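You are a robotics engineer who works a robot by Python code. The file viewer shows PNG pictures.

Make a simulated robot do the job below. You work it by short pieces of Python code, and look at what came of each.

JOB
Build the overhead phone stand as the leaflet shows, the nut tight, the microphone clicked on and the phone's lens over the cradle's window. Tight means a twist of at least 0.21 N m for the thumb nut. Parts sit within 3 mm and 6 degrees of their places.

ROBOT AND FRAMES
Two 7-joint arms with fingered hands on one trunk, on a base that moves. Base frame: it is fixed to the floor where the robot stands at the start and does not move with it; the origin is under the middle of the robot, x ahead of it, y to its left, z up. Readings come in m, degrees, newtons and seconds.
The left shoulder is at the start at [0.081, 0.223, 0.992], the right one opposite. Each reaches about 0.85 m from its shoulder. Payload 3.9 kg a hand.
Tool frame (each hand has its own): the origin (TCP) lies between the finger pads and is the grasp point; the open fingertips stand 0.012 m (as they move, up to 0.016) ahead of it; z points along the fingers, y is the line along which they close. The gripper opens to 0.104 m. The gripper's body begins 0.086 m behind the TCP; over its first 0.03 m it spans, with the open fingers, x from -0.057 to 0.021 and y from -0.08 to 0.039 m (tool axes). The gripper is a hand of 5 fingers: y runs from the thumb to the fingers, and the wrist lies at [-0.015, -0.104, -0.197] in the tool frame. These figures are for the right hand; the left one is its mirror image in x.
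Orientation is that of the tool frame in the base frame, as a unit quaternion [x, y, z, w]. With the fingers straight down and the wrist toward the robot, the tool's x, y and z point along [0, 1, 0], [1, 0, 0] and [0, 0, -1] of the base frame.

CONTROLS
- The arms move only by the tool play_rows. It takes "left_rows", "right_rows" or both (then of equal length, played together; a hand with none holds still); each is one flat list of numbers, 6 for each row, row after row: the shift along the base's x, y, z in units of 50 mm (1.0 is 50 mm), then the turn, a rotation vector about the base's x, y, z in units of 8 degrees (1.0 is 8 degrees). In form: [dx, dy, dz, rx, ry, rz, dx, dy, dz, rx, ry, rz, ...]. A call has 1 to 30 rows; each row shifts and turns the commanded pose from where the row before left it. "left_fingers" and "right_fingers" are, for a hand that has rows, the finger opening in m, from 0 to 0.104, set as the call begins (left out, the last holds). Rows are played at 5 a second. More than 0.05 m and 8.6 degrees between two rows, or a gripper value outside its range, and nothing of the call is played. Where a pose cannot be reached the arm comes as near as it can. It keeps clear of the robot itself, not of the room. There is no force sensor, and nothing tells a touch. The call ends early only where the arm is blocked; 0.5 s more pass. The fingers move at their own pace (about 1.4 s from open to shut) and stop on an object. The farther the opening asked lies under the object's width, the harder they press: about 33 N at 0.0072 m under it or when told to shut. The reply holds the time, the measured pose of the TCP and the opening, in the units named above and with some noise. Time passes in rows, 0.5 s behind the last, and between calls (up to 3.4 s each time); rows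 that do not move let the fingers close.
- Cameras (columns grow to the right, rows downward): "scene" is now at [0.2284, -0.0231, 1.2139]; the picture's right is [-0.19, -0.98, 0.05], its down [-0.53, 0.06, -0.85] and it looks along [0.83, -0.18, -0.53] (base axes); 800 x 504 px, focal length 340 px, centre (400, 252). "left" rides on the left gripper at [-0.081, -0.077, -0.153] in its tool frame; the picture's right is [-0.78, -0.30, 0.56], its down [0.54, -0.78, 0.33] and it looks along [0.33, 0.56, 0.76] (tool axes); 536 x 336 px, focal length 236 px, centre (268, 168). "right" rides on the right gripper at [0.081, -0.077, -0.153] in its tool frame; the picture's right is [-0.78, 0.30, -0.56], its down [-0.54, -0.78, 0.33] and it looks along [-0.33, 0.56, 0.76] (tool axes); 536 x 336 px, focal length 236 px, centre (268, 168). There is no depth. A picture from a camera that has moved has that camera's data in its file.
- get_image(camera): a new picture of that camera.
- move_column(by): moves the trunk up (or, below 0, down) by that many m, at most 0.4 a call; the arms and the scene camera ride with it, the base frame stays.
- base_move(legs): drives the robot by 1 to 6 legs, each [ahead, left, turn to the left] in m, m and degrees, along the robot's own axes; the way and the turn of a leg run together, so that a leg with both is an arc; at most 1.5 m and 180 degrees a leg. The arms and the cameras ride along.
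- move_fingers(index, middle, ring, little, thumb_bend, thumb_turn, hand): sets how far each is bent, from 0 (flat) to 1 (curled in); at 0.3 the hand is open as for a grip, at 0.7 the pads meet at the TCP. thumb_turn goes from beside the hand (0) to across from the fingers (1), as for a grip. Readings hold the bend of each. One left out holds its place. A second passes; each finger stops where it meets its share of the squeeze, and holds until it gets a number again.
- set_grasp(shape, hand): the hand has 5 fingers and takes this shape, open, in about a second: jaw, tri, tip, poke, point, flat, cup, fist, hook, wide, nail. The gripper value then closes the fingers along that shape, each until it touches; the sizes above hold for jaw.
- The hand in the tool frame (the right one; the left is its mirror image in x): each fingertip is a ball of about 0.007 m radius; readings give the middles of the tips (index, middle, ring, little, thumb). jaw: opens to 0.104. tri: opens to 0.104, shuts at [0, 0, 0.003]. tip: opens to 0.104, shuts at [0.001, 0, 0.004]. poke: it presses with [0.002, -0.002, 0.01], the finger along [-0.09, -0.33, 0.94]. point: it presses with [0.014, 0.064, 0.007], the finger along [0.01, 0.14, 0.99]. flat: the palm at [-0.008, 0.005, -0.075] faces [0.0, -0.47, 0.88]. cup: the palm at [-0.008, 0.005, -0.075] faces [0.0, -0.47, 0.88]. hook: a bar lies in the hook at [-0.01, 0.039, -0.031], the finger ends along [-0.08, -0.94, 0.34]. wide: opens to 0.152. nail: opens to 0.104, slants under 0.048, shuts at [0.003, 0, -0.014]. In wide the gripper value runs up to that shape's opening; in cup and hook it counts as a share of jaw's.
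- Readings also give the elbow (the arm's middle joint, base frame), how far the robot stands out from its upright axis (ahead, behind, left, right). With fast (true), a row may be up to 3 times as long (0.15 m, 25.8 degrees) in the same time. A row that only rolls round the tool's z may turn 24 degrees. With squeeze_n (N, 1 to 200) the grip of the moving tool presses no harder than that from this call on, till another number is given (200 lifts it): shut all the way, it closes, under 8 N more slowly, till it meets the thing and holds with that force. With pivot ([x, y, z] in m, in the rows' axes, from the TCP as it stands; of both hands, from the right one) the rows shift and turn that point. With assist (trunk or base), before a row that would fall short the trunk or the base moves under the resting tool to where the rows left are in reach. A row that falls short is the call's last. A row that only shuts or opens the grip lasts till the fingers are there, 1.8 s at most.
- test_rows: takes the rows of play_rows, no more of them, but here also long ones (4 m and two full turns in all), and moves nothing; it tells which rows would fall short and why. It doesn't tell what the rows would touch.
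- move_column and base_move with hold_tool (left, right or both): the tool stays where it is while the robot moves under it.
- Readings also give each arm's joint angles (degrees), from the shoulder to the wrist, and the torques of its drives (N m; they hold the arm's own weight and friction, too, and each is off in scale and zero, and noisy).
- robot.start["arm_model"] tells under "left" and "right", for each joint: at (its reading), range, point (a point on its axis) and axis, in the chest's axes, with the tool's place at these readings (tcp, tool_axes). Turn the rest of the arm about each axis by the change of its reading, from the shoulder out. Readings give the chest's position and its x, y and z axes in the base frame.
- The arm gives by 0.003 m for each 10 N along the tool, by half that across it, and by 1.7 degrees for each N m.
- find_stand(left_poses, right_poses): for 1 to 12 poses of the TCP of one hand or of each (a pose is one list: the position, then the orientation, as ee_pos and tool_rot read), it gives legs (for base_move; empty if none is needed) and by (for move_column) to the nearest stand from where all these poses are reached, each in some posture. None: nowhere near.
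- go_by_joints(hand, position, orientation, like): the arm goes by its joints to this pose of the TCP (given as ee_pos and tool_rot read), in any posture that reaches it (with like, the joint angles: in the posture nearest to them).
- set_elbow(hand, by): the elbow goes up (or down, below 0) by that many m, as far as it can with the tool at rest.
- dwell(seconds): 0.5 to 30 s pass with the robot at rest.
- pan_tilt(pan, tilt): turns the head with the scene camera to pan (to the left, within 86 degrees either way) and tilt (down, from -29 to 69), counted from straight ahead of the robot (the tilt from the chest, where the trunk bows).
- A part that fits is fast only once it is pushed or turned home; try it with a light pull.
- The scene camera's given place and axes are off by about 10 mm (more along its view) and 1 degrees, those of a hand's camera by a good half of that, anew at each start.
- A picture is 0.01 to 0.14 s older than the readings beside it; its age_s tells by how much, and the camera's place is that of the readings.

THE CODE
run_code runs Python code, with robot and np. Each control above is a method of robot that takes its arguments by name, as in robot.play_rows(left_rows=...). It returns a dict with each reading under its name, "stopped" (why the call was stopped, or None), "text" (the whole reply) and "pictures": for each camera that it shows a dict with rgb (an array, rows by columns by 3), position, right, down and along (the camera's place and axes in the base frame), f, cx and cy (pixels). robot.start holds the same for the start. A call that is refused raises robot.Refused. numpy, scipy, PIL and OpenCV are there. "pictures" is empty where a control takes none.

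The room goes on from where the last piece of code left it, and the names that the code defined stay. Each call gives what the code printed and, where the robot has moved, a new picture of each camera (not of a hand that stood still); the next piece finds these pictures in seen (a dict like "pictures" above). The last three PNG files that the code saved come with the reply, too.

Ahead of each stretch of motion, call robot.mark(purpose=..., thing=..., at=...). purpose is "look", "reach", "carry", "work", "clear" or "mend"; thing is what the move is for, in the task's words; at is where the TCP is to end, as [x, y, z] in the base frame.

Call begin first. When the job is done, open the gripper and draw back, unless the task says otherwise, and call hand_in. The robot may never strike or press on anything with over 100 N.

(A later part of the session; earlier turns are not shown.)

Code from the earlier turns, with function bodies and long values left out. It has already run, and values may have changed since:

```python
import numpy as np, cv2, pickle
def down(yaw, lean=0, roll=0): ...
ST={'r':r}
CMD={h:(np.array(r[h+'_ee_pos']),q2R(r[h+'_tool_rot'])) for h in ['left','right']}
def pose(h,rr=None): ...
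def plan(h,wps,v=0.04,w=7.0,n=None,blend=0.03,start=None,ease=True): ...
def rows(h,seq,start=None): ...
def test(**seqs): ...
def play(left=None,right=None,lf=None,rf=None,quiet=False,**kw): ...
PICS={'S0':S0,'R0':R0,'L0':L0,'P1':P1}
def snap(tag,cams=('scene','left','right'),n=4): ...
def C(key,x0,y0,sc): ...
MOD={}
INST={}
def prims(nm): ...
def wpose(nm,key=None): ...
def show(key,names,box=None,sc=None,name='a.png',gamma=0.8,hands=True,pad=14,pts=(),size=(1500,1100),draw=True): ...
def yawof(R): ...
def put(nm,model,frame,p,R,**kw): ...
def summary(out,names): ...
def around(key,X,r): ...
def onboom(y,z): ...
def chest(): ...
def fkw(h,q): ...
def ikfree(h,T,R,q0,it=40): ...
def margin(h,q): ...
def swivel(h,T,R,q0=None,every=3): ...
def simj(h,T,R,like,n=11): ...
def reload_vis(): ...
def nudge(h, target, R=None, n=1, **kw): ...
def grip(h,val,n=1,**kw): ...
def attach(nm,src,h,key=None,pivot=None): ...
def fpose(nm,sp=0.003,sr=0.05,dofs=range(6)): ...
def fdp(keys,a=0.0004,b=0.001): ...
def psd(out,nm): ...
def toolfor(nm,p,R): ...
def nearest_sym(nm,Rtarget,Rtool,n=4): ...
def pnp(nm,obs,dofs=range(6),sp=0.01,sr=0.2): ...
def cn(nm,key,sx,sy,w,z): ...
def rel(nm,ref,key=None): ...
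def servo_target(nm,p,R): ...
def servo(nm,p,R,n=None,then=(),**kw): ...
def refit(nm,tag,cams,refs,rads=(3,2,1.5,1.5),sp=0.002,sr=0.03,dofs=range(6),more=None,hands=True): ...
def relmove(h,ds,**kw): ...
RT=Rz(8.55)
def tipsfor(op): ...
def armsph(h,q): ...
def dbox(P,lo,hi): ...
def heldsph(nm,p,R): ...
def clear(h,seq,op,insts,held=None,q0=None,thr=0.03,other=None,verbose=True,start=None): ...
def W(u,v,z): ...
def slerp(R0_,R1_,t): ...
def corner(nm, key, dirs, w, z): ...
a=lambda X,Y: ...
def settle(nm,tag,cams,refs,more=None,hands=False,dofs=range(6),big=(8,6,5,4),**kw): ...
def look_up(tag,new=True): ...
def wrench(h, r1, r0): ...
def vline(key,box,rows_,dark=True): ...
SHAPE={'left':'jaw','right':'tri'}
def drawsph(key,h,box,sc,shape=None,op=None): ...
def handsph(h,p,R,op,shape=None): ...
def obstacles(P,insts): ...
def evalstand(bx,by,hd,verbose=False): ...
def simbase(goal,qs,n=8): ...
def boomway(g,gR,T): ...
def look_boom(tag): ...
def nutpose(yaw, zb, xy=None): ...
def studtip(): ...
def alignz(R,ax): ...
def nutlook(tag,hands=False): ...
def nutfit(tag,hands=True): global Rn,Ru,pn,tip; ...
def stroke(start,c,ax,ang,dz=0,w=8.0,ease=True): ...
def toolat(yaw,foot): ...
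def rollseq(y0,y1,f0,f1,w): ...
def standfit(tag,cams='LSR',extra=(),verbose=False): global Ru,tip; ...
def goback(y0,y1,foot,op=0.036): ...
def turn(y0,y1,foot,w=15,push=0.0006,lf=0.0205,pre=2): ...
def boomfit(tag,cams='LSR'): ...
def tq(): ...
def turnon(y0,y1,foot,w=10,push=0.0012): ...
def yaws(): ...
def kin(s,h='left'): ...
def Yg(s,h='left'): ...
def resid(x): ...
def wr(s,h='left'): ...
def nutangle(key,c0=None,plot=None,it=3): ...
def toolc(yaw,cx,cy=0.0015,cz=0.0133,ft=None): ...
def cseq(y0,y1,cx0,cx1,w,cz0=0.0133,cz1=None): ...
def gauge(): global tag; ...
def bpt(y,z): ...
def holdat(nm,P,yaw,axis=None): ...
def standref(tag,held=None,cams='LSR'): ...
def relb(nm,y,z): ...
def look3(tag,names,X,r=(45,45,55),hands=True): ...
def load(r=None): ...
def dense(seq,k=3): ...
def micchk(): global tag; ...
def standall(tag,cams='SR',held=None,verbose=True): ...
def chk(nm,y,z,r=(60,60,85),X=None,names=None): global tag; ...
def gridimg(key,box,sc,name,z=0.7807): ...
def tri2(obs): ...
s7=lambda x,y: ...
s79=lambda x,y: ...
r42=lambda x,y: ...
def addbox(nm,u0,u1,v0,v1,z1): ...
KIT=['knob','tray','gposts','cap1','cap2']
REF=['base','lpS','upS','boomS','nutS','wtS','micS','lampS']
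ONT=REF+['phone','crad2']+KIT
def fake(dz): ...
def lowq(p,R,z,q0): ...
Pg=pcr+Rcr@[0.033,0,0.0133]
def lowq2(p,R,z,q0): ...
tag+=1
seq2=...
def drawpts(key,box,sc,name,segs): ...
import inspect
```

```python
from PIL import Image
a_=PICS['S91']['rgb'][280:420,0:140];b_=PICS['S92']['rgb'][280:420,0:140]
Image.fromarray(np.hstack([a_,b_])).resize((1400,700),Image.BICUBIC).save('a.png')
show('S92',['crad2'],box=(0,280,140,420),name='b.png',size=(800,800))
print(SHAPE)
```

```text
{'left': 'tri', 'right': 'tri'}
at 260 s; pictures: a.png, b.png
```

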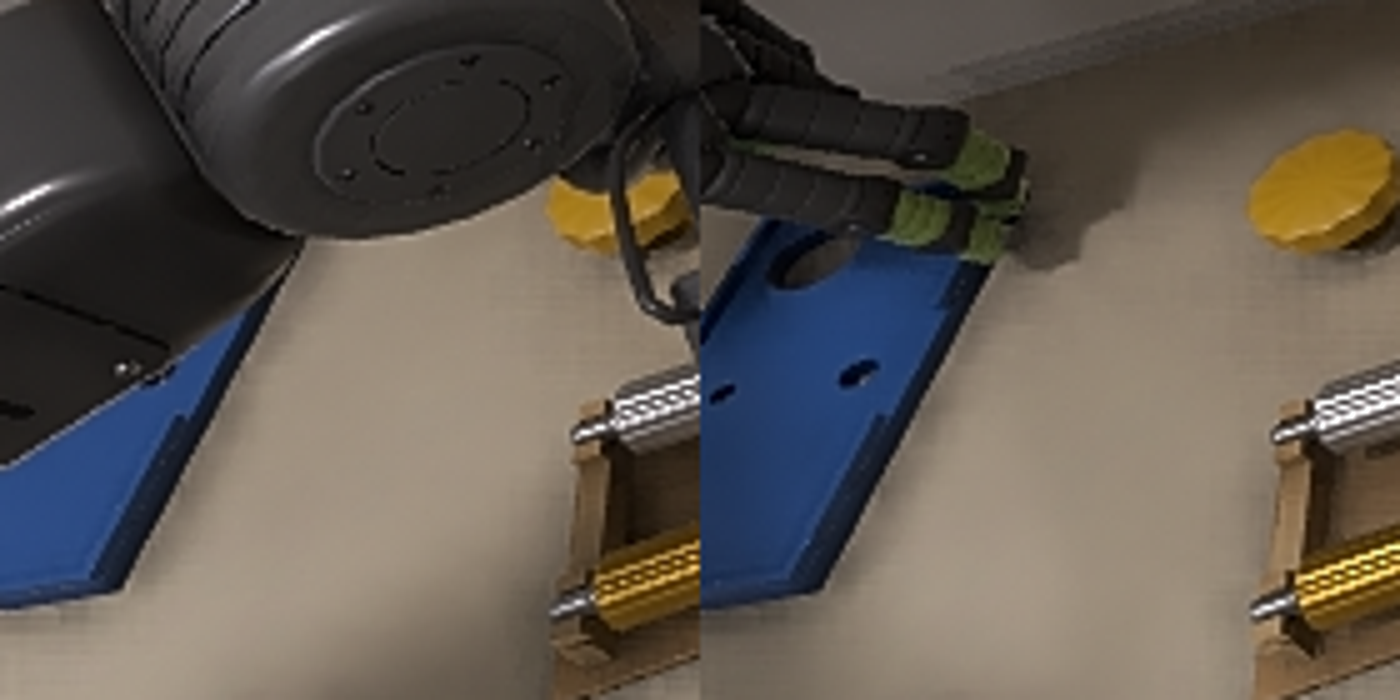

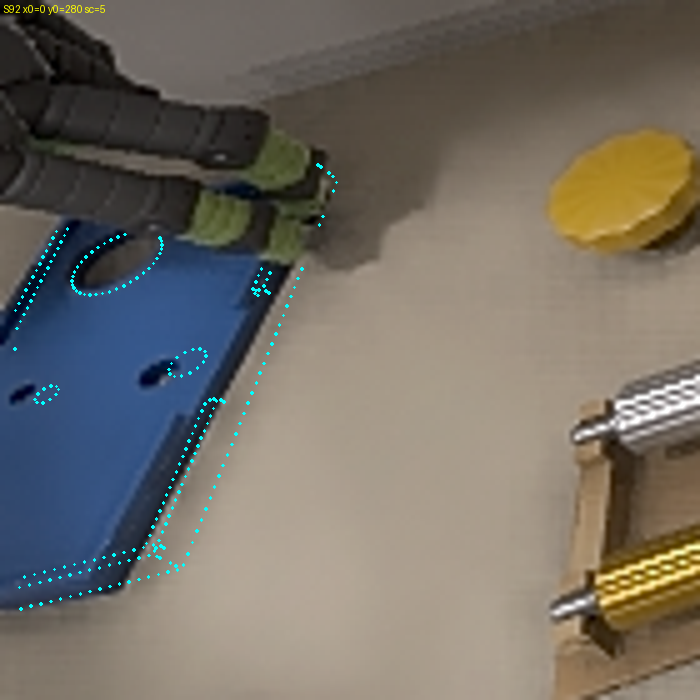

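```python
put('crad2old','crad','table',INST['crad2']['p'],INST['crad2']['R'])
c_=C('L92',200,60,4)
print(MOD['crad'] if not callable(MOD['crad']) else '')
pnp('crad2',[((-75.15,-38.6,12),c_(744,164)),((-75.15,38.6,12),c_(1036,573)),((0,-20.24,7.5),c_(454,470)),((0,19.55,7.5),c_(523,654)),((75.15,-38.6,12),c_(186,555))],dofs=[0,1,5],sp=0.03)
settle('crad2',92,'LS',[],hands=True,dofs=[0,1,5],big=(4,3))
p_,R_=wpose('crad2');print(p_,yawof(R_))
show('L92',['crad2'],box=(200,60,480,320),name='a.png')
# history
ks=[k for k in PICS if k[0]=='S']
print(ks)
```

```text
{'sp': {'L': np.float64(150.26809047278414), 'W': np.float64(77.16827680667365), 'H': np.float64(12.045320363353921), 'F': np.float64(7.525388330109817), 't': 3.5, 'g': np.float64(41.897373776962056), 'ya': np.float64(19.550137837522218), 'yb': np.float64(-20.23882711275244), 'da': np.float64(6.110693328770643), 'db': np.float64(10.142706048770433), 'wx': np.float64(51.10797652323192), 'wy': np.float64(17.414162800732274), 'wd': np.float64(25.328806523594732)}, 'fn': <function cradfn at 0x7fa04e1cb560>, 'cnt': {(0, 0): 40, (0, 1): 30, (0, 2): 2, (1, 0): 2, (1, 1): 30, (1, 2): 2, (2, 0): 19, (2, 1): 2, (2, 2): 2, (3, 0): 19, (3, 1): 2, (3, 2): 2, (4, 0): 2, (4, 1): 30, (4, 2): 2, (5, 0): 19, (5, 1): 2, (5, 2): 2, (6, 0): 19, (6, 1): 2, (6, 2): 2, (7, 1): 10, (8, 1): 14, (9, 1): 40}}
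pnp [0.  8.5 0. ] [ 0.   0.  -5.7] res [0.7, 0.5, -0.2, -1.2, -0.3, 0.8, 0.3, 0.4, -0.1, -0.7]
crad2@L92:252/0.44 crad2@S92:131/0.23
crad2 d [-0.19  0.2   0.04] sd [0.4  0.41 0.09]
total change mm [-0.18 -0.82  0.  ] deg [ 0.    0.   -0.28]
[0.7566 0.1543 0.7807] -3.9209232334555435
['S0', 'S2', 'S3', 'S4', 'S5', 'S6', 'S7', 'S8', 'S9', 'S11', 'S12', 'S13', 'S14', 'S15', 'S16', 'S17', 'S18', 'S19', 'S20', 'S21', 'S22', 'S23', 'S24', 'S25', 'S26', 'S27', 'S28', 'S29', 'S30', 'S31', 'S32', 'S33', 'S34', 'S35', 'S36', 'S37', 'S38', 'S39', 'S40', 'S41', 'S42', 'S43', 'S44', 'S45', 'S46', 'S47', 'S48', 'S49', 'S50', 'S51', 'S52', 'S53', 'S54', 'S55', 'S56', 'S57', 'S58', 'S59', 'S60', 'S61', 'S62', 'S63', 'S64', 'S65', 'S66', 'S67', 'S68', 'S69', 'S70', 'S71', 'S73', 'S74', 'S75', 'S76', 'S78', 'S79', 'S80', 'S81', 'S82', 'S83', 'S84', 'S85', 'S86', 'S87', 'S88', 'S89', 'S90', 'S91', 'S92']
at 260 s; pictures: a.png
```

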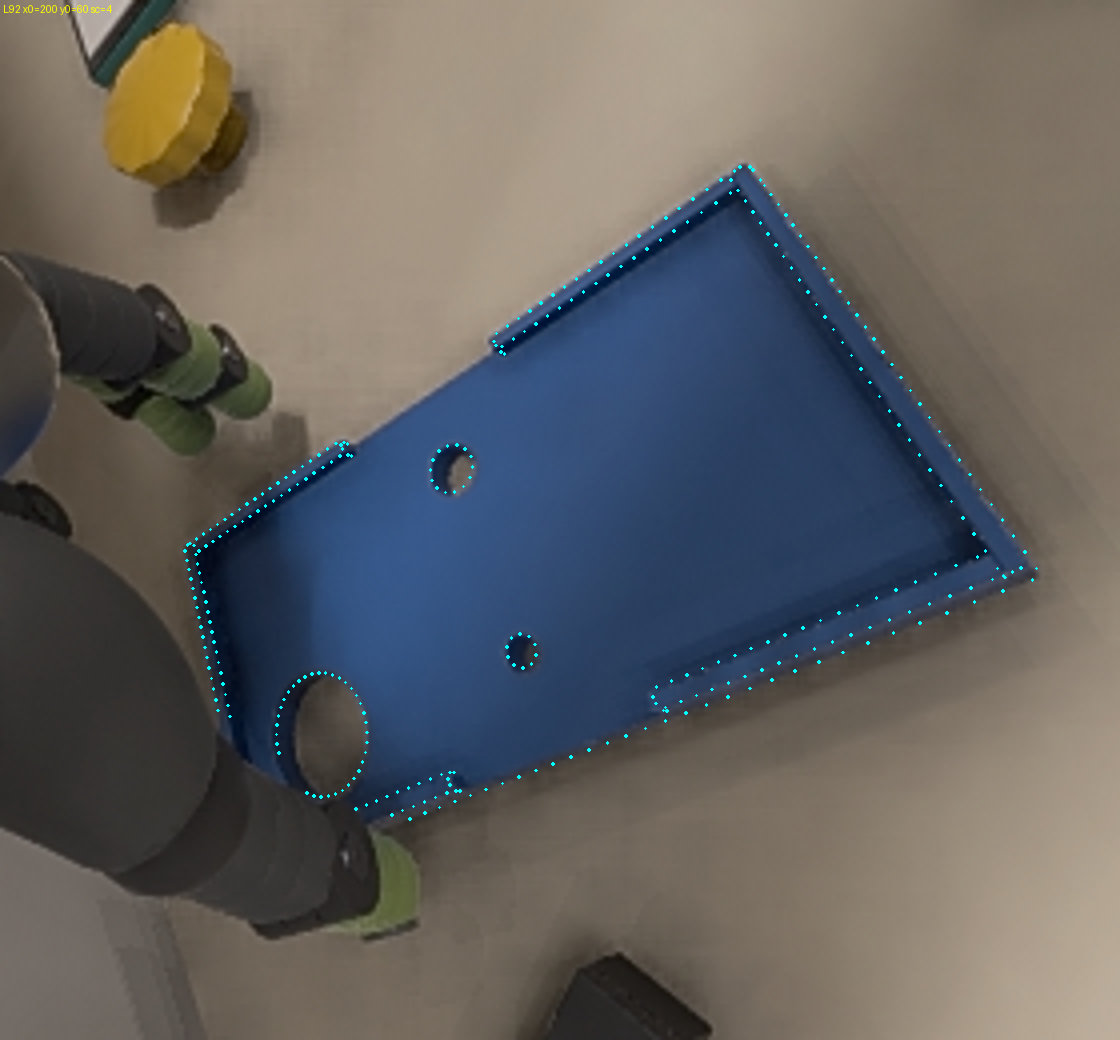

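```python
ims=[]
for k in ['S9','S13','S15','S16','S17','S18','S19','S20','S22','S25','S30','S40']:
    try:
        show(k,['crad2'],box=around(k,p_,55),name='t.png',size=(380,380),hands=False);ims.append(Image.open('t.png').convert('RGB').resize((380,380)))
    except Exception as e: print(k,e)
M_=Image.new('RGB',(380*4,380*3))
for i,im in enumerate(ims):M_.paste(im,(380*(i%4),380*(i//4)))
M_.save('a.png')
import os;os.remove('t.png')
print(wpose('crad') if 'crad' in INST else None)
```

```text
(array([0.7587, 0.14  , 0.7807]), array([[ 0.9972, -0.0744,  0.    ],
       [ 0.0744,  0.9972,  0.    ],
       [ 0.    ,  0.    ,  1.    ]]))
at 260 s; pictures: a.png
```

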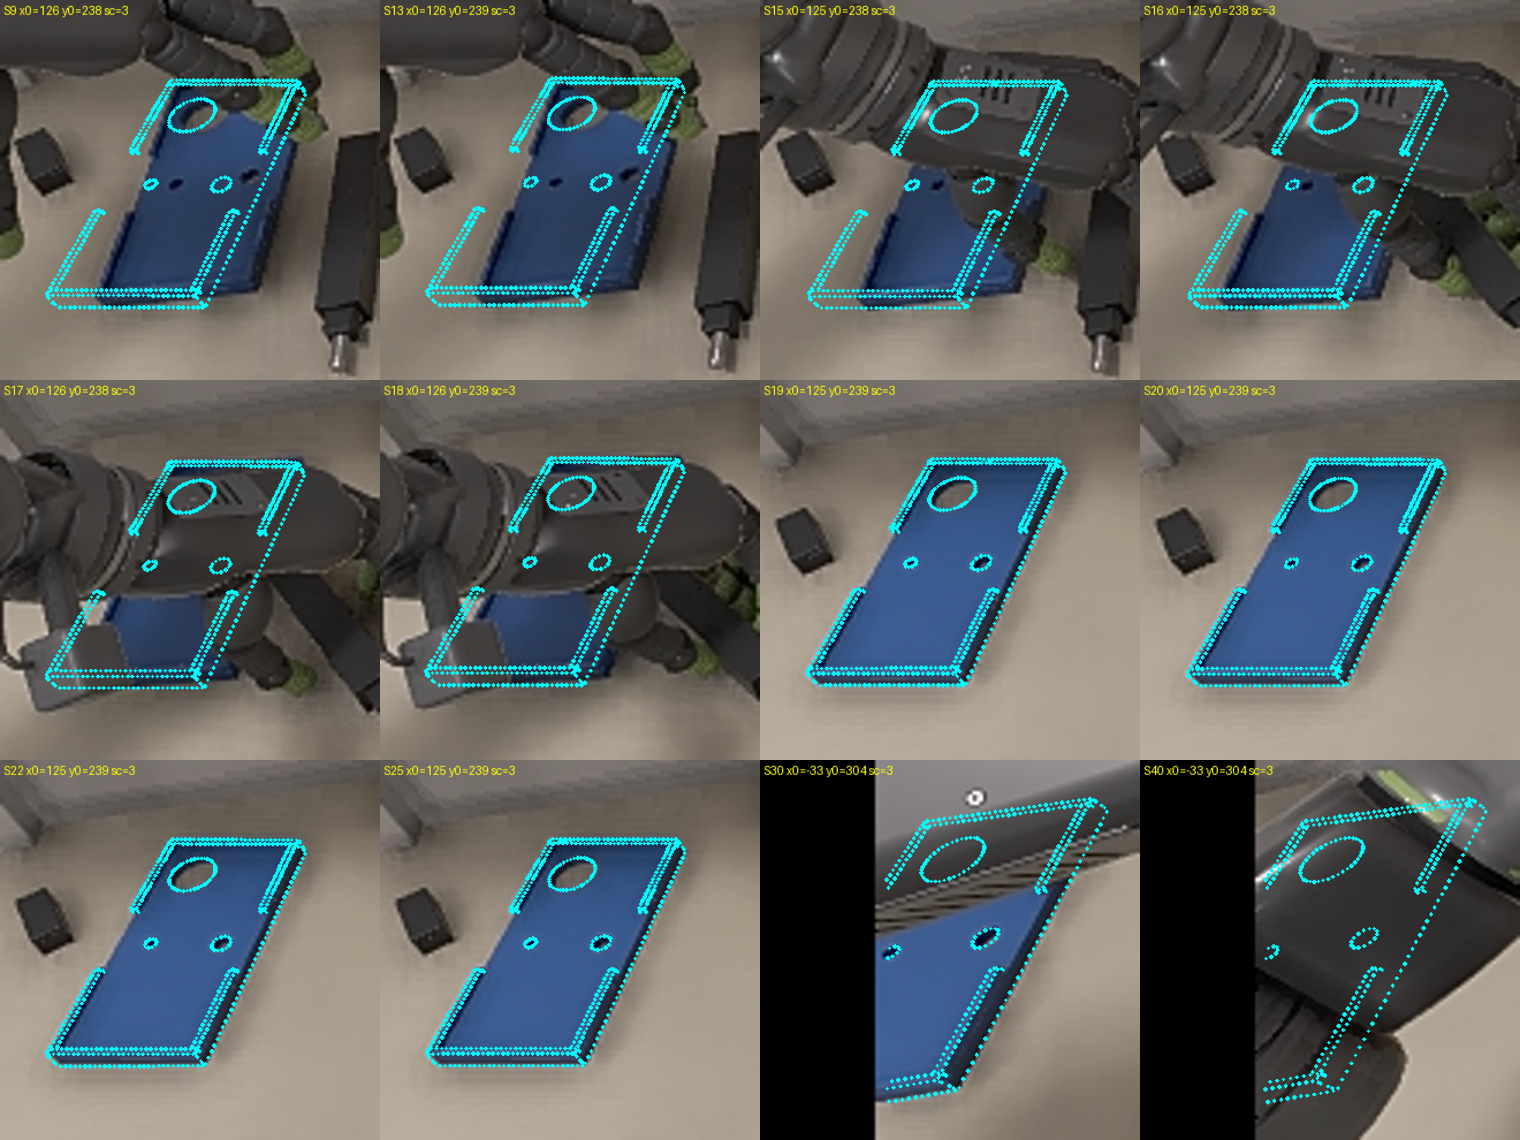

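```python
r=ST['r']
print([k for k in r.keys() if 'left' in k])
for k in r:
    if 'left' in k and 'tip' in k: print(k,r[k])
ph,Rh=pose('left')
for op in [0.092,0.077,0.064]: print(op,np.round(tipsfor(op),4))
```

```text
['left_ee_pos', 'left_tool_rot', 'left_opening', 'left_shape', 'left_bend', 'left_fingertips', 'left_joint angles', 'left_joint torques', 'left_elbow', "left joints allow a turn about the tool's z of", 'trunk travel left (down, up)']
left_fingertips [[-0.0092, 0.0531, 0.0044], [0.0081, 0.0531, 0.0043], [0.0255, -0.0073, -0.0565], [0.0359, -0.0082, -0.0622], [-0.0005, -0.0543, 0.003]]
0.092 [[ 0.006  0.053  0.004]
 [-0.011  0.053  0.004]
 [-0.027  0.053  0.   ]
 [-0.043  0.056 -0.013]
 [ 0.    -0.054  0.003]]
0.077 [[ 0.006   0.0455  0.004 ]
 [-0.011   0.0455  0.004 ]
 [-0.027   0.0455  0.    ]
 [-0.043   0.0485 -0.013 ]
 [ 0.     -0.0465  0.003 ]]
0.064 [[ 0.006  0.039  0.004]
 [-0.011  0.039  0.004]
 [-0.027  0.039  0.   ]
 [-0.043  0.042 -0.013]
 [ 0.    -0.04   0.003]]
at 260 s; pictures: none, as the robot has not moved
```

```python
pcr,Rcr=wpose('crad2');ycr=yawof(Rcr)
for roll in [8,10]:
  for off in [0.033,0.035]:
    Rg=down(ycr-90,0,roll);Pg=pcr+Rcr@[off,0,0.0128]
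    seq=plan('left',[(Pg+[0,0,0.012],Rg),(Pg,Rg)],v=0.012,w=4,blend=0.004)
    print(roll,off,len(seq),Pg);clear('left',seq,0.092,ONT)
    print(robot.test_rows(left_rows=rows('left',seq))['text'])
print(CMD['left'],pose('left'))
```

```text
8 0.033 5 [0.7896 0.152  0.7935]
left 5 rows; joint margin (np.float64(3.0), np.int64(4), 4) end q [  70.   55.  -16.    5.   68. -101. -136.] elb [0.56 0.06 1.06] 
   {'table/tip': '1@4', 'table/ttip': '2@4', 'crad2/ttip': '6@4', 'crad2/tip': '7@3', 'bracket/wrist': '12@0', 'crad2/fing': '12@4', 'table/fing': '16@4', 'shelf/fore': '17@2', 'bracket/fore': '19@0', 'cap2/ttip': '20@3', 'back/wrist': '29@3'}
left hand would fall short: row 3 (row 3: the arm is stretched; short by 0.004 m and 1.0 degrees; the last pose is in reach with the trunk moved by -0.05 m; with assist the robot looks for a place from which the rows are in reach)
left fingertips at the last pose, as now bent (base frame): [[0.778, 0.099, 0.787], [0.795, 0.098, 0.789], [0.808, 0.157, 0.851], [0.818, 0.157, 0.858], [0.794, 0.205, 0.789]]
8 0.035 5 [0.7916 0.1519 0.7935]
left 5 rows; joint margin (np.float64(7.0), np.int64(4), 4) end q [  67.   56.  -13.    9.   67. -102. -134.] elb [0.56 0.06 1.05] 
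   {'table/tip': '1@4', 'table/ttip': '2@4', 'crad2/ttip': '6@4', 'crad2/tip': '7@4', 'bracket/wrist': '12@0', 'crad2/fing': '12@4', 'table/fing': '16@4', 'bracket/fore': '18@0', 'cap2/ttip': '21@3', 'shelf/fore': '25@3', 'back/wrist': '27@4'}
left hand would fall short: row 3 (row 3: the arm is stretched; short by 0.005 m and 2.0 degrees; the last pose is in reach with the trunk moved by -0.05 m; with assist the robot looks for a place from which the rows are in reach)
left fingertips at the last pose, as now bent (base frame): [[0.78, 0.098, 0.787], [0.797, 0.097, 0.789], [0.81, 0.157, 0.851], [0.82, 0.157, 0.858], [0.796, 0.205, 0.789]]
10 0.033 4 [0.7896 0.152  0.7935]
left 4 rows; joint margin (np.float64(11.0), np.int64(4), 3) end q [  64.   59.  -33.   13.   92.  -99. -132.] elb [0.54 0.07 1.05] 
   {'table/tip': '1@3', 'table/ttip': '2@3', 'crad2/ttip': '6@3', 'crad2/tip': '7@2', 'crad2/fing': '12@3', 'bracket/wrist': '13@0', 'table/fing': '16@3', 'bracket/fore': '19@0', 'cap2/ttip': '20@3'}
every row is in reach
left fingertips at the last pose, as now bent (base frame): [[0.779, 0.099, 0.786], [0.795, 0.097, 0.789], [0.806, 0.157, 0.851], [0.815, 0.157, 0.859], [0.794, 0.205, 0.789]]
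10 0.035 4 [0.7916 0.1519 0.7935]
left 4 rows; joint margin (np.float64(4.0), np.int64(4), 3) end q [  69.   57.  -35.    6.   88.  -99. -136.] elb [0.56 0.06 1.06] 
   {'table/tip': '1@3', 'table/ttip': '2@3', 'crad2/ttip': '6@3', 'crad2/tip': '7@2', 'crad2/fing': '12@3', 'bracket/wrist': '13@0', 'table/fing': '16@3', 'bracket/fore': '19@0', 'cap2/ttip': '21@2', 'shelf/fore': '27@3'}
left hand would fall short: row 3 (row 3: joint 4 at its end (1 is at the shoulder); short by 0.007 m and 1.0 degrees; the last pose is in reach with the trunk moved by -0.05 m; with assist the robot looks for a place from which the rows are in reach)
left fingertips at the last pose, as now bent (base frame): [[0.781, 0.099, 0.786], [0.797, 0.097, 0.789], [0.808, 0.157, 0.851], [0.817, 0.157, 0.859], [0.796, 0.205, 0.789]]
(array([0.7898, 0.1478, 0.8125]), array([[ 0.9842,  0.0357,  0.1735],
       [ 0.0352, -0.9994,  0.0062],
       [ 0.1736, -0.    , -0.9848]])) (array([0.7917, 0.148 , 0.8122]), array([[ 0.9842,  0.0362,  0.1732],
       [ 0.0355, -0.9993,  0.0071],
       [ 0.1734, -0.0009, -0.9849]]))
at 260 s; pictures: scene
```

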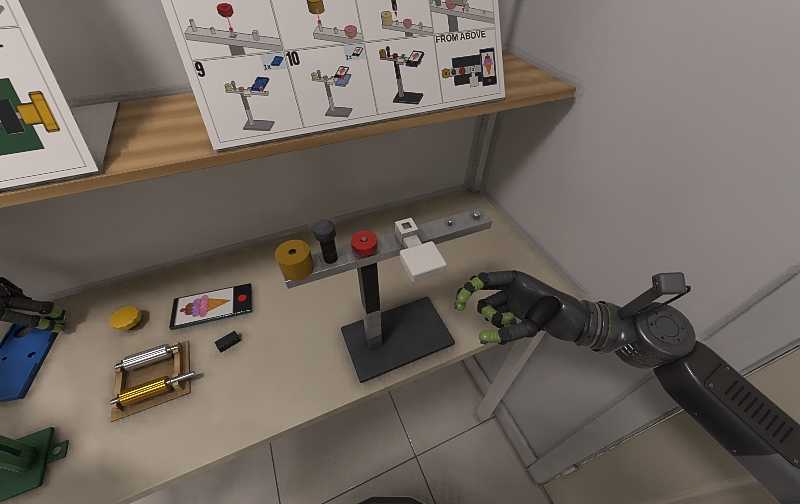

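```python
Rg=down(ycr-90,0,10.5);Pg=pcr+Rcr@[0.0315,0,0.0134]
seq=plan('left',[(Pg+[0,0,0.012],Rg),(Pg,Rg)],v=0.012,w=4,blend=0.004)
clear('left',seq,0.092,ONT)
t_=robot.test_rows(left_rows=rows('left',seq))['text'];print(t_)
if 'every row is in reach' in t_:
    robot.mark(purpose='reach',thing='cradle',at=[float(x) for x in Pg])
    r=play(left=seq);load()
    tag=93;snap(tag,('left','scene'))
    settle('crad2',tag,'LS',[],hands=True,dofs=[0,1,5],big=(4,3))
    pcr,Rcr=wpose('crad2');ph,Rh=pose('left')
    for t in ST['r']['left_fingertips']:print((Rcr.T@(ph+Rh@t-pcr)*1e3).round(1))
    show('L%d'%tag,['crad2'],box=(200,40,500,330),name='a.png');tag+=1
```

```text
left 4 rows; joint margin (np.float64(17.0), np.int64(4), 3) end q [  59.   61.  -31.   19.   94.  -98. -130.] elb [0.53 0.08 1.04] 
   {'table/tip': '1@3', 'table/ttip': '2@3', 'crad2/ttip': '6@3', 'crad2/tip': '7@3', 'crad2/fing': '12@3', 'bracket/wrist': '13@0', 'table/fing': '16@3', 'bracket/fore': '19@0', 'cap2/ttip': '20@2'}
every row is in reach
left fingertips at the last pose, as now bent (base frame): [[0.777, 0.099, 0.787], [0.794, 0.097, 0.79], [0.803, 0.157, 0.852], [0.813, 0.157, 0.86], [0.793, 0.205, 0.79]]
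t 261.4 stopped None chest [0.2158, -0.3538, 1.1284]
left [0.7896 0.1515 0.7931] err mm [ 1.5 -0.6 -1. ] deg [-0.22 -0.06 -0.01] open 0.0916 bend [0.35, 0.34, 0.95, 0.96, 0.35, 0.98] 
   q [65.3, 58.4, -36.5, 10.6, 94.0, -98.3, -134.6] elb [0.5477, 0.0637, 1.0503] tq [11.65, 8.92, 0.62, 3.8, 0.59, -0.24, 0.07]
F [-0.1 -0.3  1. ] M [-0.05 -0.06  0.08]
crad2@L93:223/0.35 crad2@S93:103/0.23
crad2 d [0.1  0.41 0.09] sd [0.4  0.41 0.1 ]
total change mm [-0.3   0.19  0.  ] deg [ 0.    0.   -0.01]
[ 25.1 -53.8   6.6]
[ 42.1 -53.8   9.9]
[48.1  6.8 72.6]
[57.3  7.7 80.1]
[33.4 53.6  9.2]
at 261 s; pictures: scene, left, a.png
```

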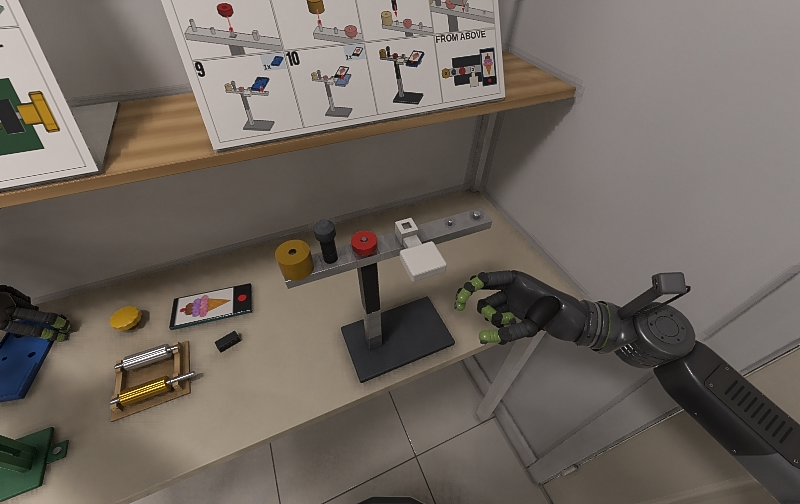

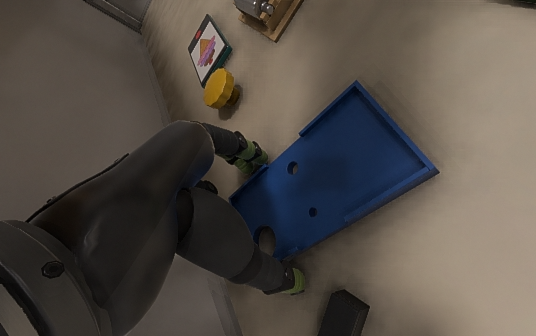

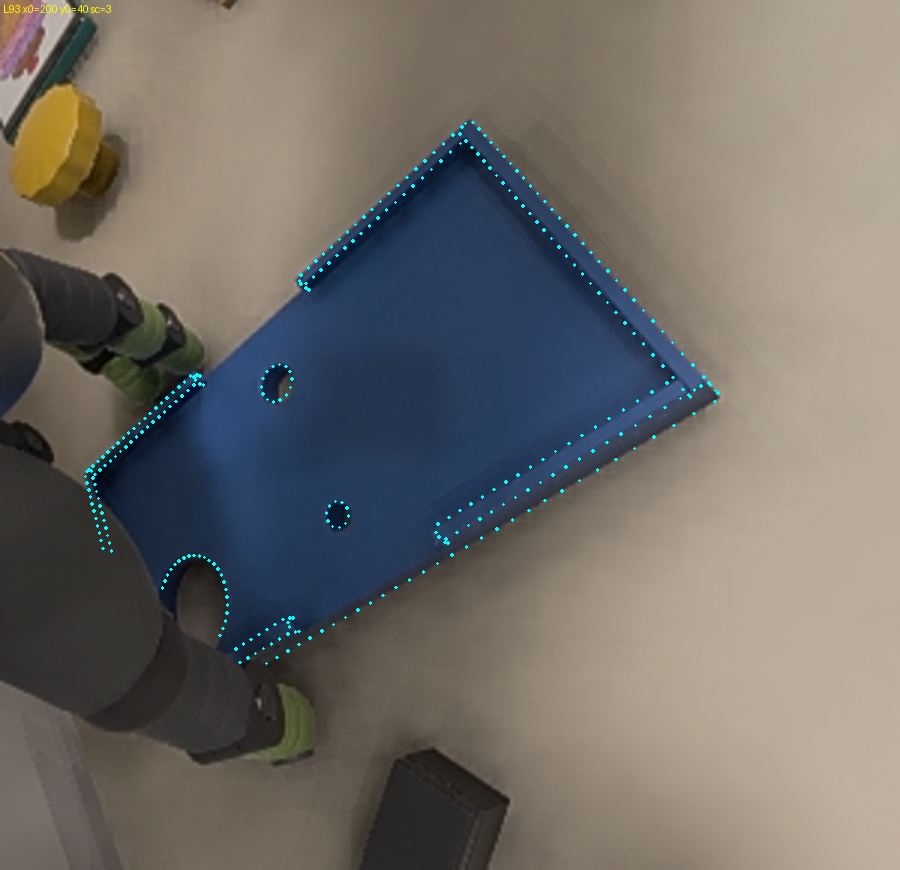

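```python
r=grip('left',0.069);load()
snap(tag,('left','scene'))
attach('cradH','crad2','left',key='L93',pivot=[0,0,0])
settle('cradH',tag,'LS',[],hands=True,big=(4,3))
print(wpose('cradH'));ph,Rh=pose('left');pc_,Rc_=wpose('cradH')
for t in ST['r']['left_fingertips']:print((Rc_.T@(ph+Rh@t-pc_)*1e3).round(1))
show('L%d'%tag,['cradH'],box=(200,40,500,330),name='a.png');tag+=1
for k in KIT: print(k,(wpose(k)[0]@RT).round(3),prims(k))
```

```text
t 262.8 stopped None chest [0.2156, -0.3542, 1.1284]
left [0.7884 0.1509 0.7938] err mm [ 0.3 -1.2 -0.3] deg [-0.45  0.06  0.08] open 0.0704 bend [0.4, 0.4, 1.0, 1.0, 0.47, 0.99] 
   q [65.3, 58.5, -36.4, 10.6, 94.1, -98.5, -134.5] elb [0.5477, 0.0637, 1.0503] tq [10.22, 8.99, 0.38, 3.59, 0.25, -0.05, 0.04]
F [-0.1 -0.9  3.3] M [-0.06 -0.05  0.1 ]
cradH@L94:204/0.31 cradH@S94:105/0.23
cradH d [ 0.09 -0.01 -0.11  0.09 -0.12  0.06] sd [0.4  0.42 0.44 0.25 0.16 0.12]
total change mm [0.53 2.88 0.55] deg [-0.19  0.35  0.16]
(array([0.7555, 0.1509, 0.781 ]), array([[ 0.9975,  0.0702, -0.0037],
       [-0.0702,  0.9975,  0.0073],
       [ 0.0042, -0.0071,  1.    ]]))
[ 24.5 -43.2   6.9]
[ 42.8 -43.6   9.9]
[46.   9.7 78.6]
[56.4  9.  86.6]
[33.2 42.1  8.4]
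knob [ 0.777 -0.124  0.781] [{'t': 'box', 'c': array([0.    , 0.    , 0.0122]), 'h': array([0.024 , 0.024 , 0.0122]), 'b': 0.0006, 'skip': ''}]
tray [ 0.646 -0.173  0.781] [{'t': 'box', 'c': array([0.    , 0.    , 0.0176]), 'h': array([0.0485, 0.063 , 0.0176]), 'b': 0.0006, 'skip': ''}]
gposts [0.582 0.025 0.781] [{'t': 'box', 'c': array([0.    , 0.    , 0.0387]), 'h': array([0.0175, 0.05  , 0.0387]), 'b': 0.0006, 'skip': ''}]
cap1 [ 0.667 -0.284  0.781] [{'t': 'box', 'c': array([0.    , 0.    , 0.0077]), 'h': array([0.015 , 0.019 , 0.0077]), 'b': 0.0006, 'skip': ''}]
cap2 [0.805 0.13  0.781] [{'t': 'box', 'c': array([0.    , 0.    , 0.0077]), 'h': array([0.02  , 0.015 , 0.0077]), 'b': 0.0006, 'skip': ''}]
at 263 s; pictures: scene, left, a.png
```

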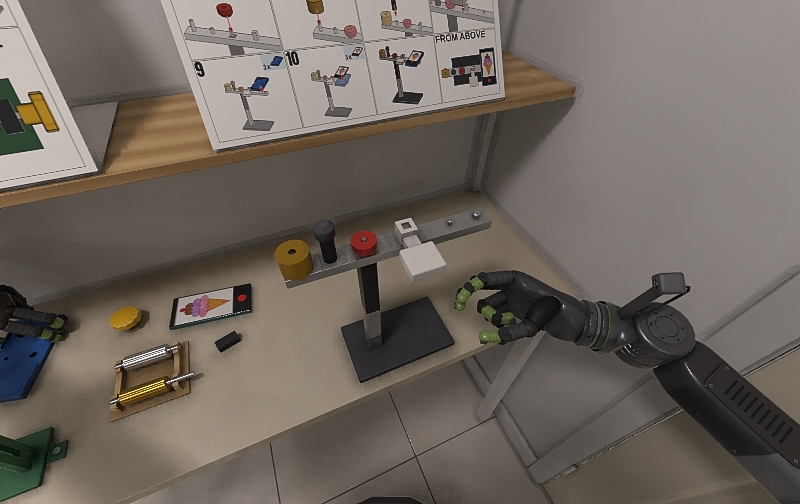

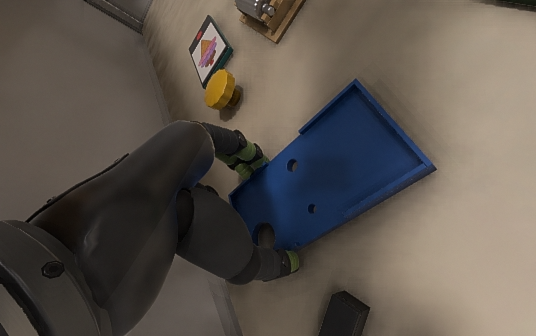

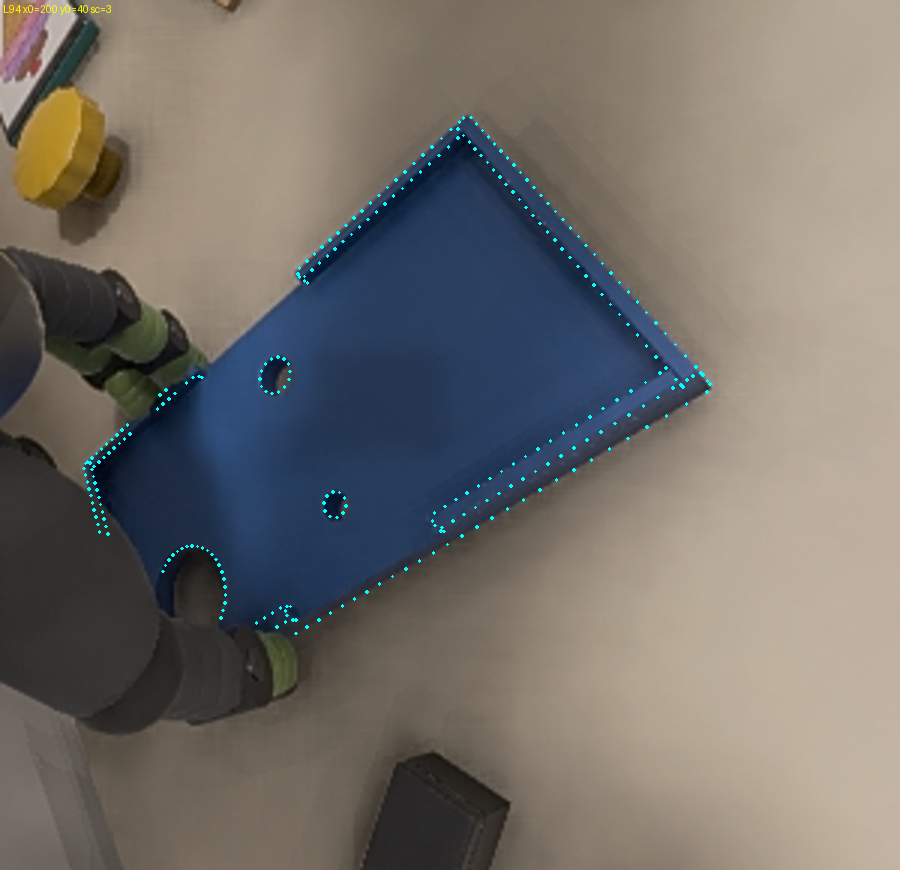

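```python
print(MOD['boom']['sp'] if 'boom' in MOD else INST['boomS'])
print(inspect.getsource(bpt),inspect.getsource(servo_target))
ONT=REF+['phone']+KIT
pb,Rb=wpose('boomS')
Th=toolfor('cradH',bpt(-0.1383,0.01375+0.024),Rb)
print(Th[0],Th[0]@RT,yawof(Rb))
p0_,R0g=CMD['left']
Rp=down(-90,0,6)
wps=[(p0_+[0,0,0.015],R0g),(W(0.798,-0.005,0.822),down(-92,0,9)),(W(0.775,-0.06,0.836),Rp),(W(0.66,-0.17,0.842),Rp),(W(0.615,-0.22,0.89),down(-88,0,8)),(W(0.595,-0.27,1.05),down(-86,0,10)),(W(0.59,-0.36,1.135),Th[1]),(W(0.59,-0.50,1.135),Th[1]),(Th[0]+[0,0,0.04],Th[1]),Th]
seq=plan('left',wps,v=0.036,blend=0.02)
q=clear('left',dense(seq,2),0.07,ONT,held='cradH')
for p,R in seq:print((p@RT).round(3),end=' ')
test(left=seq)
```

```text
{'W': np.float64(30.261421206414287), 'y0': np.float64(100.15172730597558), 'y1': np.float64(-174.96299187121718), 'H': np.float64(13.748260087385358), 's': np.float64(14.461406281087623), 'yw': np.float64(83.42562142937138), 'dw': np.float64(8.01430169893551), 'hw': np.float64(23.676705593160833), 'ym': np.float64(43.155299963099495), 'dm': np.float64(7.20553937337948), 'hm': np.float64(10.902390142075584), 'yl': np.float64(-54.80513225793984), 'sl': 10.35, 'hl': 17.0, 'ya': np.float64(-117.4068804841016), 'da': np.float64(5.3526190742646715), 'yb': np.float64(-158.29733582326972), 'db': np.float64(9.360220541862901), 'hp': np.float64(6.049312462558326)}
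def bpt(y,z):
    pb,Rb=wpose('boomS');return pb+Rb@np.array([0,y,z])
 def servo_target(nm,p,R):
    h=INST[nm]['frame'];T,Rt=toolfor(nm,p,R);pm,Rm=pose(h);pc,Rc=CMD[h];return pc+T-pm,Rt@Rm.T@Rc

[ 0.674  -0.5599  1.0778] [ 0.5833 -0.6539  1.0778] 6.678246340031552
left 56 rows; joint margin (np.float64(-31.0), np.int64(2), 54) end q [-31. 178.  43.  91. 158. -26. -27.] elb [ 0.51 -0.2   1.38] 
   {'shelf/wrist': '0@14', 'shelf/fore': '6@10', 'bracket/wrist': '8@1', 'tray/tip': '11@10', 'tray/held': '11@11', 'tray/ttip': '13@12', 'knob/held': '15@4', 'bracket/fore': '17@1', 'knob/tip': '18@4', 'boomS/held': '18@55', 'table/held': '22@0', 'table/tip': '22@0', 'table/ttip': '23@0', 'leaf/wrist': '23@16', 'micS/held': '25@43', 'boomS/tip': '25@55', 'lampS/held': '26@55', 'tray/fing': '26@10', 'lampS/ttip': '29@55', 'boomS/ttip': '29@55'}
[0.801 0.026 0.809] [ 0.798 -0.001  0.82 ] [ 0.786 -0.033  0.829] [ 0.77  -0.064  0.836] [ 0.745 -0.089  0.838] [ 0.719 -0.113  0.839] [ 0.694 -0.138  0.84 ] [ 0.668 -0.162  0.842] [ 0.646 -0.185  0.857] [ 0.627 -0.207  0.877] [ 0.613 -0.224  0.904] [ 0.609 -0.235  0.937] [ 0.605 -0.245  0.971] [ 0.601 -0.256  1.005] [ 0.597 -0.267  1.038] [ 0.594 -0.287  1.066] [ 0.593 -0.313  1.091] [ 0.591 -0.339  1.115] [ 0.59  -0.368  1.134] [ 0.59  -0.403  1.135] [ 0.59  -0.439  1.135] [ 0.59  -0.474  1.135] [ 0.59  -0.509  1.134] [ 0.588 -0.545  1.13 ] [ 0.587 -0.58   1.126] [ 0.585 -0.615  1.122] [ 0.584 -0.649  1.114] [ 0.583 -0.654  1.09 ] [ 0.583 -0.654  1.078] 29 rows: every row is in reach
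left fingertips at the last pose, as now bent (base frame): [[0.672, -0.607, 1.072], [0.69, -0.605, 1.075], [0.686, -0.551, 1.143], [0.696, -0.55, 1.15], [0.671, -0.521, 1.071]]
at 263 s; pictures: scene
```

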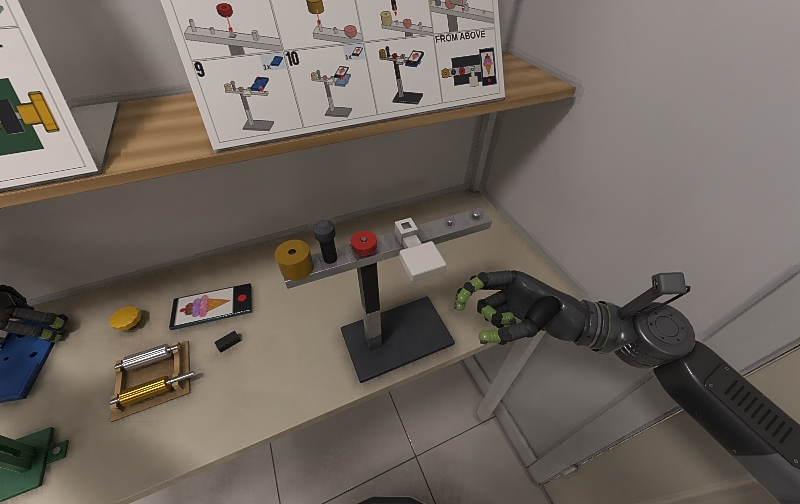

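```python
Rp=down(-91,0,7)
wps=[(p0_+[0,0,0.015],R0g),(W(0.798,-0.005,0.820),down(-92,0,9)),(W(0.775,-0.06,0.834),Rp),(W(0.63,-0.195,0.837),Rp),(W(0.603,-0.225,0.89),down(-88,0,9)),(W(0.59,-0.27,1.05),down(-86,0,10)),(W(0.585,-0.36,1.135),Th[1]),(W(0.585,-0.50,1.135),Th[1]),(Th[0]+[0,0,0.04],Th[1]),Th]
seq=plan('left',wps,v=0.034,blend=0.02)
q=clear('left',dense(seq,2),0.07,ONT,held='cradH')
for p,R in seq:print((p@RT).round(3),end=' ')
o=swivel('left',*Th);print(o)
print([ (k,PICS[k]['st']['left_joint angles'],PICS[k]['st']['left_elbow'],PICS[k]['st']['left_ee_pos']) for k in ['L80','L85','L88','L90'] if k in PICS])
```

```text
left 60 rows; joint margin (np.float64(-31.0), np.int64(2), 59) end q [-31. 178.  42.  91. 161. -25. -29.] elb [ 0.51 -0.21  1.38] 
   {'tray/held': '6@15', 'shelf/wrist': '7@12', 'tray/tip': '7@10', 'tray/ttip': '8@13', 'bracket/wrist': '9@1', 'shelf/fore': '9@10', 'knob/held': '14@5', 'knob/tip': '15@5', 'boomS/held': '18@59', 'bracket/fore': '19@1', 'table/held': '20@0', 'table/tip': '20@0', 'table/ttip': '21@0', 'tray/fing': '22@10', 'micS/held': '24@47', 'boomS/tip': '25@59', 'lampS/held': '26@59', 'knob/fing': '28@4', 'lampS/ttip': '29@59', 'boomS/ttip': '29@59', 'green/held': '30@9'}
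[0.801 0.027 0.808] [0.798 0.001 0.818] [ 0.787 -0.03   0.826] [ 0.773 -0.06   0.833] [ 0.75  -0.084  0.835] [ 0.725 -0.107  0.835] [ 0.7   -0.13   0.836] [ 0.676 -0.152  0.836] [ 0.651 -0.175  0.837] [ 0.628 -0.198  0.844] [ 0.613 -0.214  0.87 ] [ 0.603 -0.227  0.899] [ 0.6   -0.236  0.931] [ 0.597 -0.246  0.963] [ 0.594 -0.255  0.995] [ 0.592 -0.264  1.028] [ 0.59  -0.279  1.057] [ 0.588 -0.303  1.081] [ 0.587 -0.327  1.104] [ 0.585 -0.352  1.127] [ 0.585 -0.384  1.135] [ 0.585 -0.417  1.135] [ 0.585 -0.451  1.135] [ 0.585 -0.485  1.135] [ 0.585 -0.518  1.133] [ 0.584 -0.552  1.129] [ 0.584 -0.585  1.125] [ 0.584 -0.619  1.122] [ 0.583 -0.65   1.112] [ 0.583 -0.654  1.09 ] [ 0.583 -0.654  1.078] def swivel(h,T,R,q0=None,every=3):
    q0=q0 if q0 is not None else ([50,40,-50,100,40,-70,40])
    q,e,nv=ikfree(h,T,R,q0,100)
    if e>1e-3:print('no ik',e);return
    out=[]
    for sg in(1,-1):
        qq=q.copy();n=nv*sg;lst=[]
        for i in range(60):
            qq,e,n2=ikfree(h,T,R,qq+n*6);n=n2*np.sign(n2@n)
            if margin(h,qq).min()<-12 and i>15:break
            lst.append(qq.copy())
        out=lst[::-1]+[q] if sg==1 else out+lst
    for qq in out[::every]:
        m=margin(h,qq)
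        if m.min()>-1:print('  ',qq.round(),'m',m.min().round(),'j',m.argmin()+1,'elb',fkw(h,qq)[2][3].round(2))

   [ 149.    2. -137.   91.  160.  -25.  -28.] m 4.0 j 5 elb [ 0.51 -0.2   1.38]
   [ 146.    5. -132.   91.  147.  -28.  -18.] m 15.0 j 3 elb [ 0.52 -0.19  1.37]
   [ 142.    8. -126.   91.  134.  -31.   -9.] m 21.0 j 3 elb [ 0.54 -0.18  1.36]
   [ 136.   12. -119.   91.  122.  -37.   -2.] m 28.0 j 3 elb [ 0.57 -0.17  1.33]
   [ 130.   15. -110.   91.  111.  -43.    3.] m 37.0 j 3 elb [ 0.59 -0.16  1.31]
   [ 122.   17. -100.   91.  101.  -51.    6.] m 40.0 j 2 elb [ 0.61 -0.15  1.27]
   [114.  17. -89.  91.  93. -59.   8.] m 40.0 j 2 elb [ 0.62 -0.15  1.23]
   [106.  16. -78.  91.  85. -68.   7.] m 39.0 j 2 elb [ 0.63 -0.16  1.19]
   [ 98.  14. -68.  91.  78. -77.   6.] m 37.0 j 2 elb [ 0.64 -0.18  1.15]
   [ 90.  10. -57.  91.  70. -86.   4.] m 29.0 j 6 elb [ 0.64 -0.2   1.11]
   [ 83.   5. -47.  91.  62. -94.  -0.] m 21.0 j 6 elb [ 0.63 -0.22  1.08]
   [  78.   -1.  -38.   91.   53. -102.   -5.] m 13.0 j 6 elb [ 0.61 -0.25  1.05]
   [  73.   -8.  -30.   91.   43. -108.  -11.] m 7.0 j 6 elb [ 0.59 -0.29  1.02]
   [  69.  -16.  -22.   91.   32. -114.  -19.] m 1.0 j 6 elb [ 0.57 -0.32  1.01]
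None
[('L80', [88.5, 38.6, -48.0, 127.7, 76.3, -95.5, 47.6], [0.6226, -0.0376, 1.1116], [0.6216, -0.3871, 1.093]), ('L85', [43.9, 70.0, -46.6, 122.8, 68.0, -57.1, 9.9], [0.4811, 0.1139, 1.038], [0.6924, -0.236, 0.8554]), ('L88', [102.0, 8.2, -73.8, 69.9, 130.4, -108.0, -82.5], [0.6325, -0.2141, 1.1753], [0.6021, -0.488, 1.0752]), ('L90', [101.9, 10.4, -78.0, 73.7, 131.0, -102.6, -84.0], [0.6335, -0.2012, 1.1723], [0.6004, -0.4896, 1.0534])]
at 263 s; pictures: none, as the robot has not moved
```

```python
robot.mark(purpose='carry',thing='cradle',at=[float(x) for x in toolfor('cradH',bpt(-0.1383,0.01375),Rb)[0]])
s_=plan('left',[(p0_+[-0.001,0,0.014],R0g),(W(0.798,0.0,0.819),down(-92.5,0,9))],v=0.018,blend=0.008)
print(len(s_));r=play(left=s_);load()
snap(tag,('left','scene'))
settle('cradH',tag,'LS',[],hands=True,big=(6,4,3));print(wpose('cradH'))
show('L%d'%tag,['cradH'],box=(200,40,500,330),name='a.png');tag+=1
```

```text
5
t 265.1 stopped None chest [0.2159, -0.3537, 1.1284]
left [0.7901 0.1159 0.8162] err mm [ 1.  -2.7 -2.8] deg [0.19 0.16 0.1 ] open 0.0705 bend [0.41, 0.41, 1.0, 1.0, 0.45, 0.99] 
   q [48.5, 66.3, -29.3, 39.9, 103.6, -94.4, -114.3] elb [0.4974, 0.1015, 1.0358] tq [10.4, 13.92, 4.11, 3.76, 0.84, -0.03, 0.08]
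F [ 0.1 -0.6 -1.4] M [-0.07  0.03  0.01]
cradH@L95:164/0.28 cradH@S95:137/0.32
cradH d [ 0.29  0.09  0.07 -0.04 -0.04 -0.04] sd [0.4  0.42 0.44 0.27 0.17 0.12]
total change mm [-1.24 -3.02  1.93] deg [-0.14  5.43  0.37]
(array([0.7561, 0.1182, 0.8023]), array([[ 0.9962,  0.0519, -0.0704],
       [-0.052 ,  0.9986,  0.0005],
       [ 0.0703,  0.0032,  0.9975]]))
at 265 s; pictures: scene, left, a.png
```

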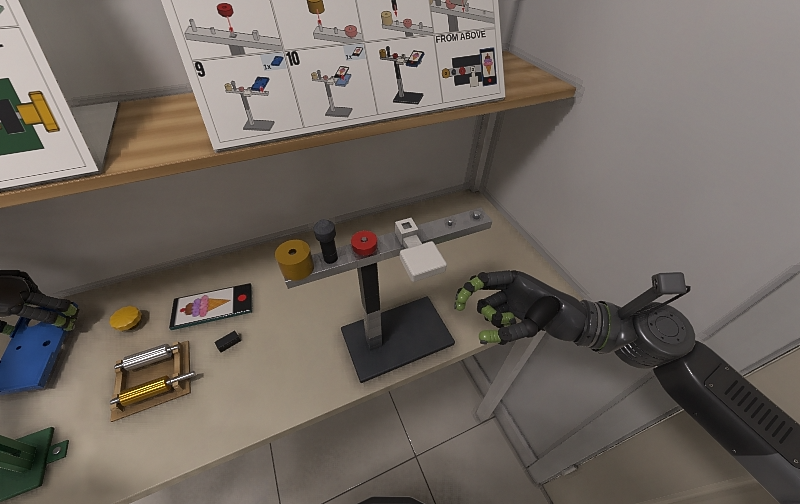

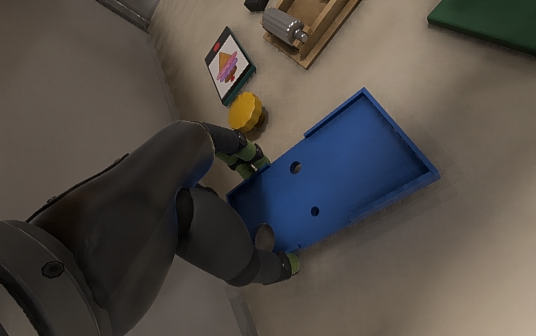

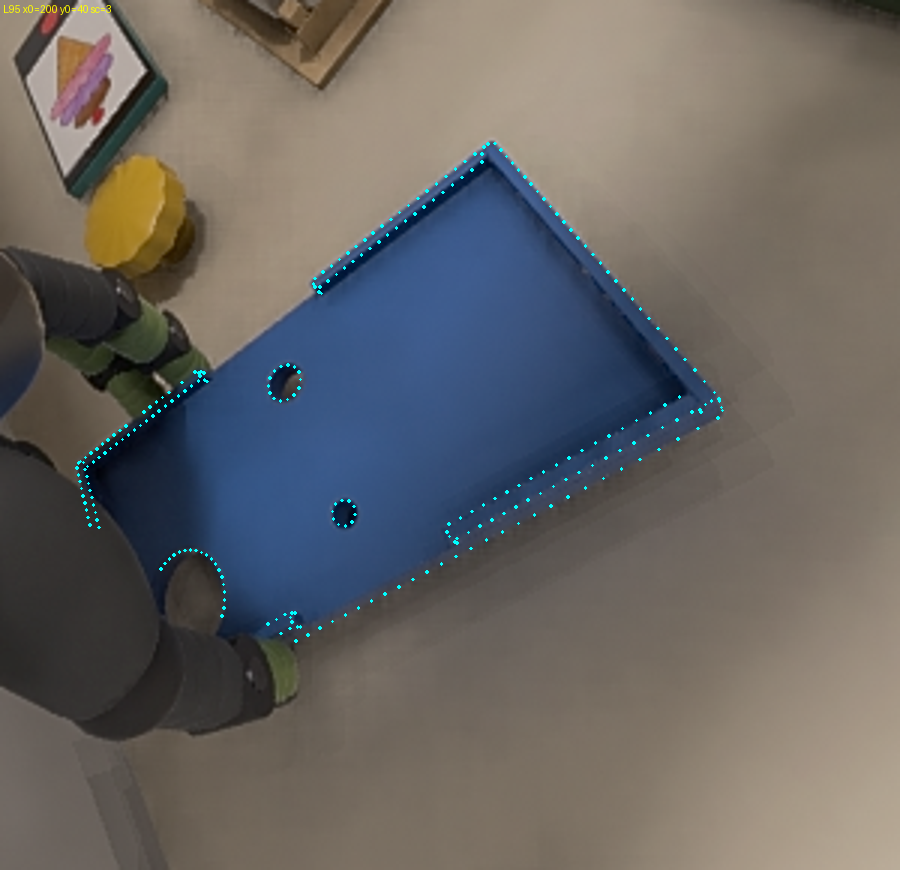

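```python
for k in ['L94','L95']:print(PICS[k]['st']['left_fingertips'],PICS[k]['st']['left_bend'])
ST['r']=robot.dwell(seconds=1.0)
snap(tag,('left','scene'))
settle('cradH',tag,'LS',[],hands=True,big=(4,3));print(wpose('cradH'));print(ST['r']['left_fingertips'],ST['r']['left_opening']);tag+=1
ph,Rh=pose('left');pc_,Rc_=wpose('cradH')
for t in ST['r']['left_fingertips']:print((Rc_.T@(ph+Rh@t-pc_)*1e3).round(1))
```

```text
[[-0.0094, 0.0454, 0.0042], [0.0092, 0.0459, 0.0045], [0.0247, -0.0073, -0.0626], [0.0364, -0.0066, -0.0686], [-0.0002, -0.0398, 0.0042]] [0.4, 0.4, 1.0, 1.0, 0.47, 0.99]
[[-0.0088, 0.0444, 0.0042], [0.0076, 0.0429, 0.0038], [0.0252, -0.0036, -0.0668], [0.0368, -0.0061, -0.0714], [-0.0001, -0.0421, 0.0029]] [0.41, 0.41, 1.0, 1.0, 0.45, 0.99]
cradH@L96:169/0.23 cradH@S96:136/0.29
cradH d [ 0.06 -0.24 -0.53  0.23 -0.18  0.01] sd [0.4  0.42 0.44 0.28 0.18 0.12]
total change mm [ 1.38 -0.26  0.03] deg [ 0.27  1.79 -0.21]
(array([0.7574, 0.1186, 0.8022]), array([[ 0.9934,  0.0496, -0.1036],
       [-0.0499,  0.9988, -0.0005],
       [ 0.1035,  0.0057,  0.9946]]))
[[-0.0088, 0.0444, 0.0042], [0.0074, 0.045, 0.0038], [0.0252, -0.0036, -0.0668], [0.0368, -0.0061, -0.0714], [-0.0001, -0.0421, 0.0029]] 0.0725
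[ 25.6 -45.4   5.9]
[ 41.8 -45.9   7.1]
[55.6  3.1 78.4]
[66.9  5.7 83.6]
[33.7 41.2  7.3]
at 266 s; pictures: scene
```

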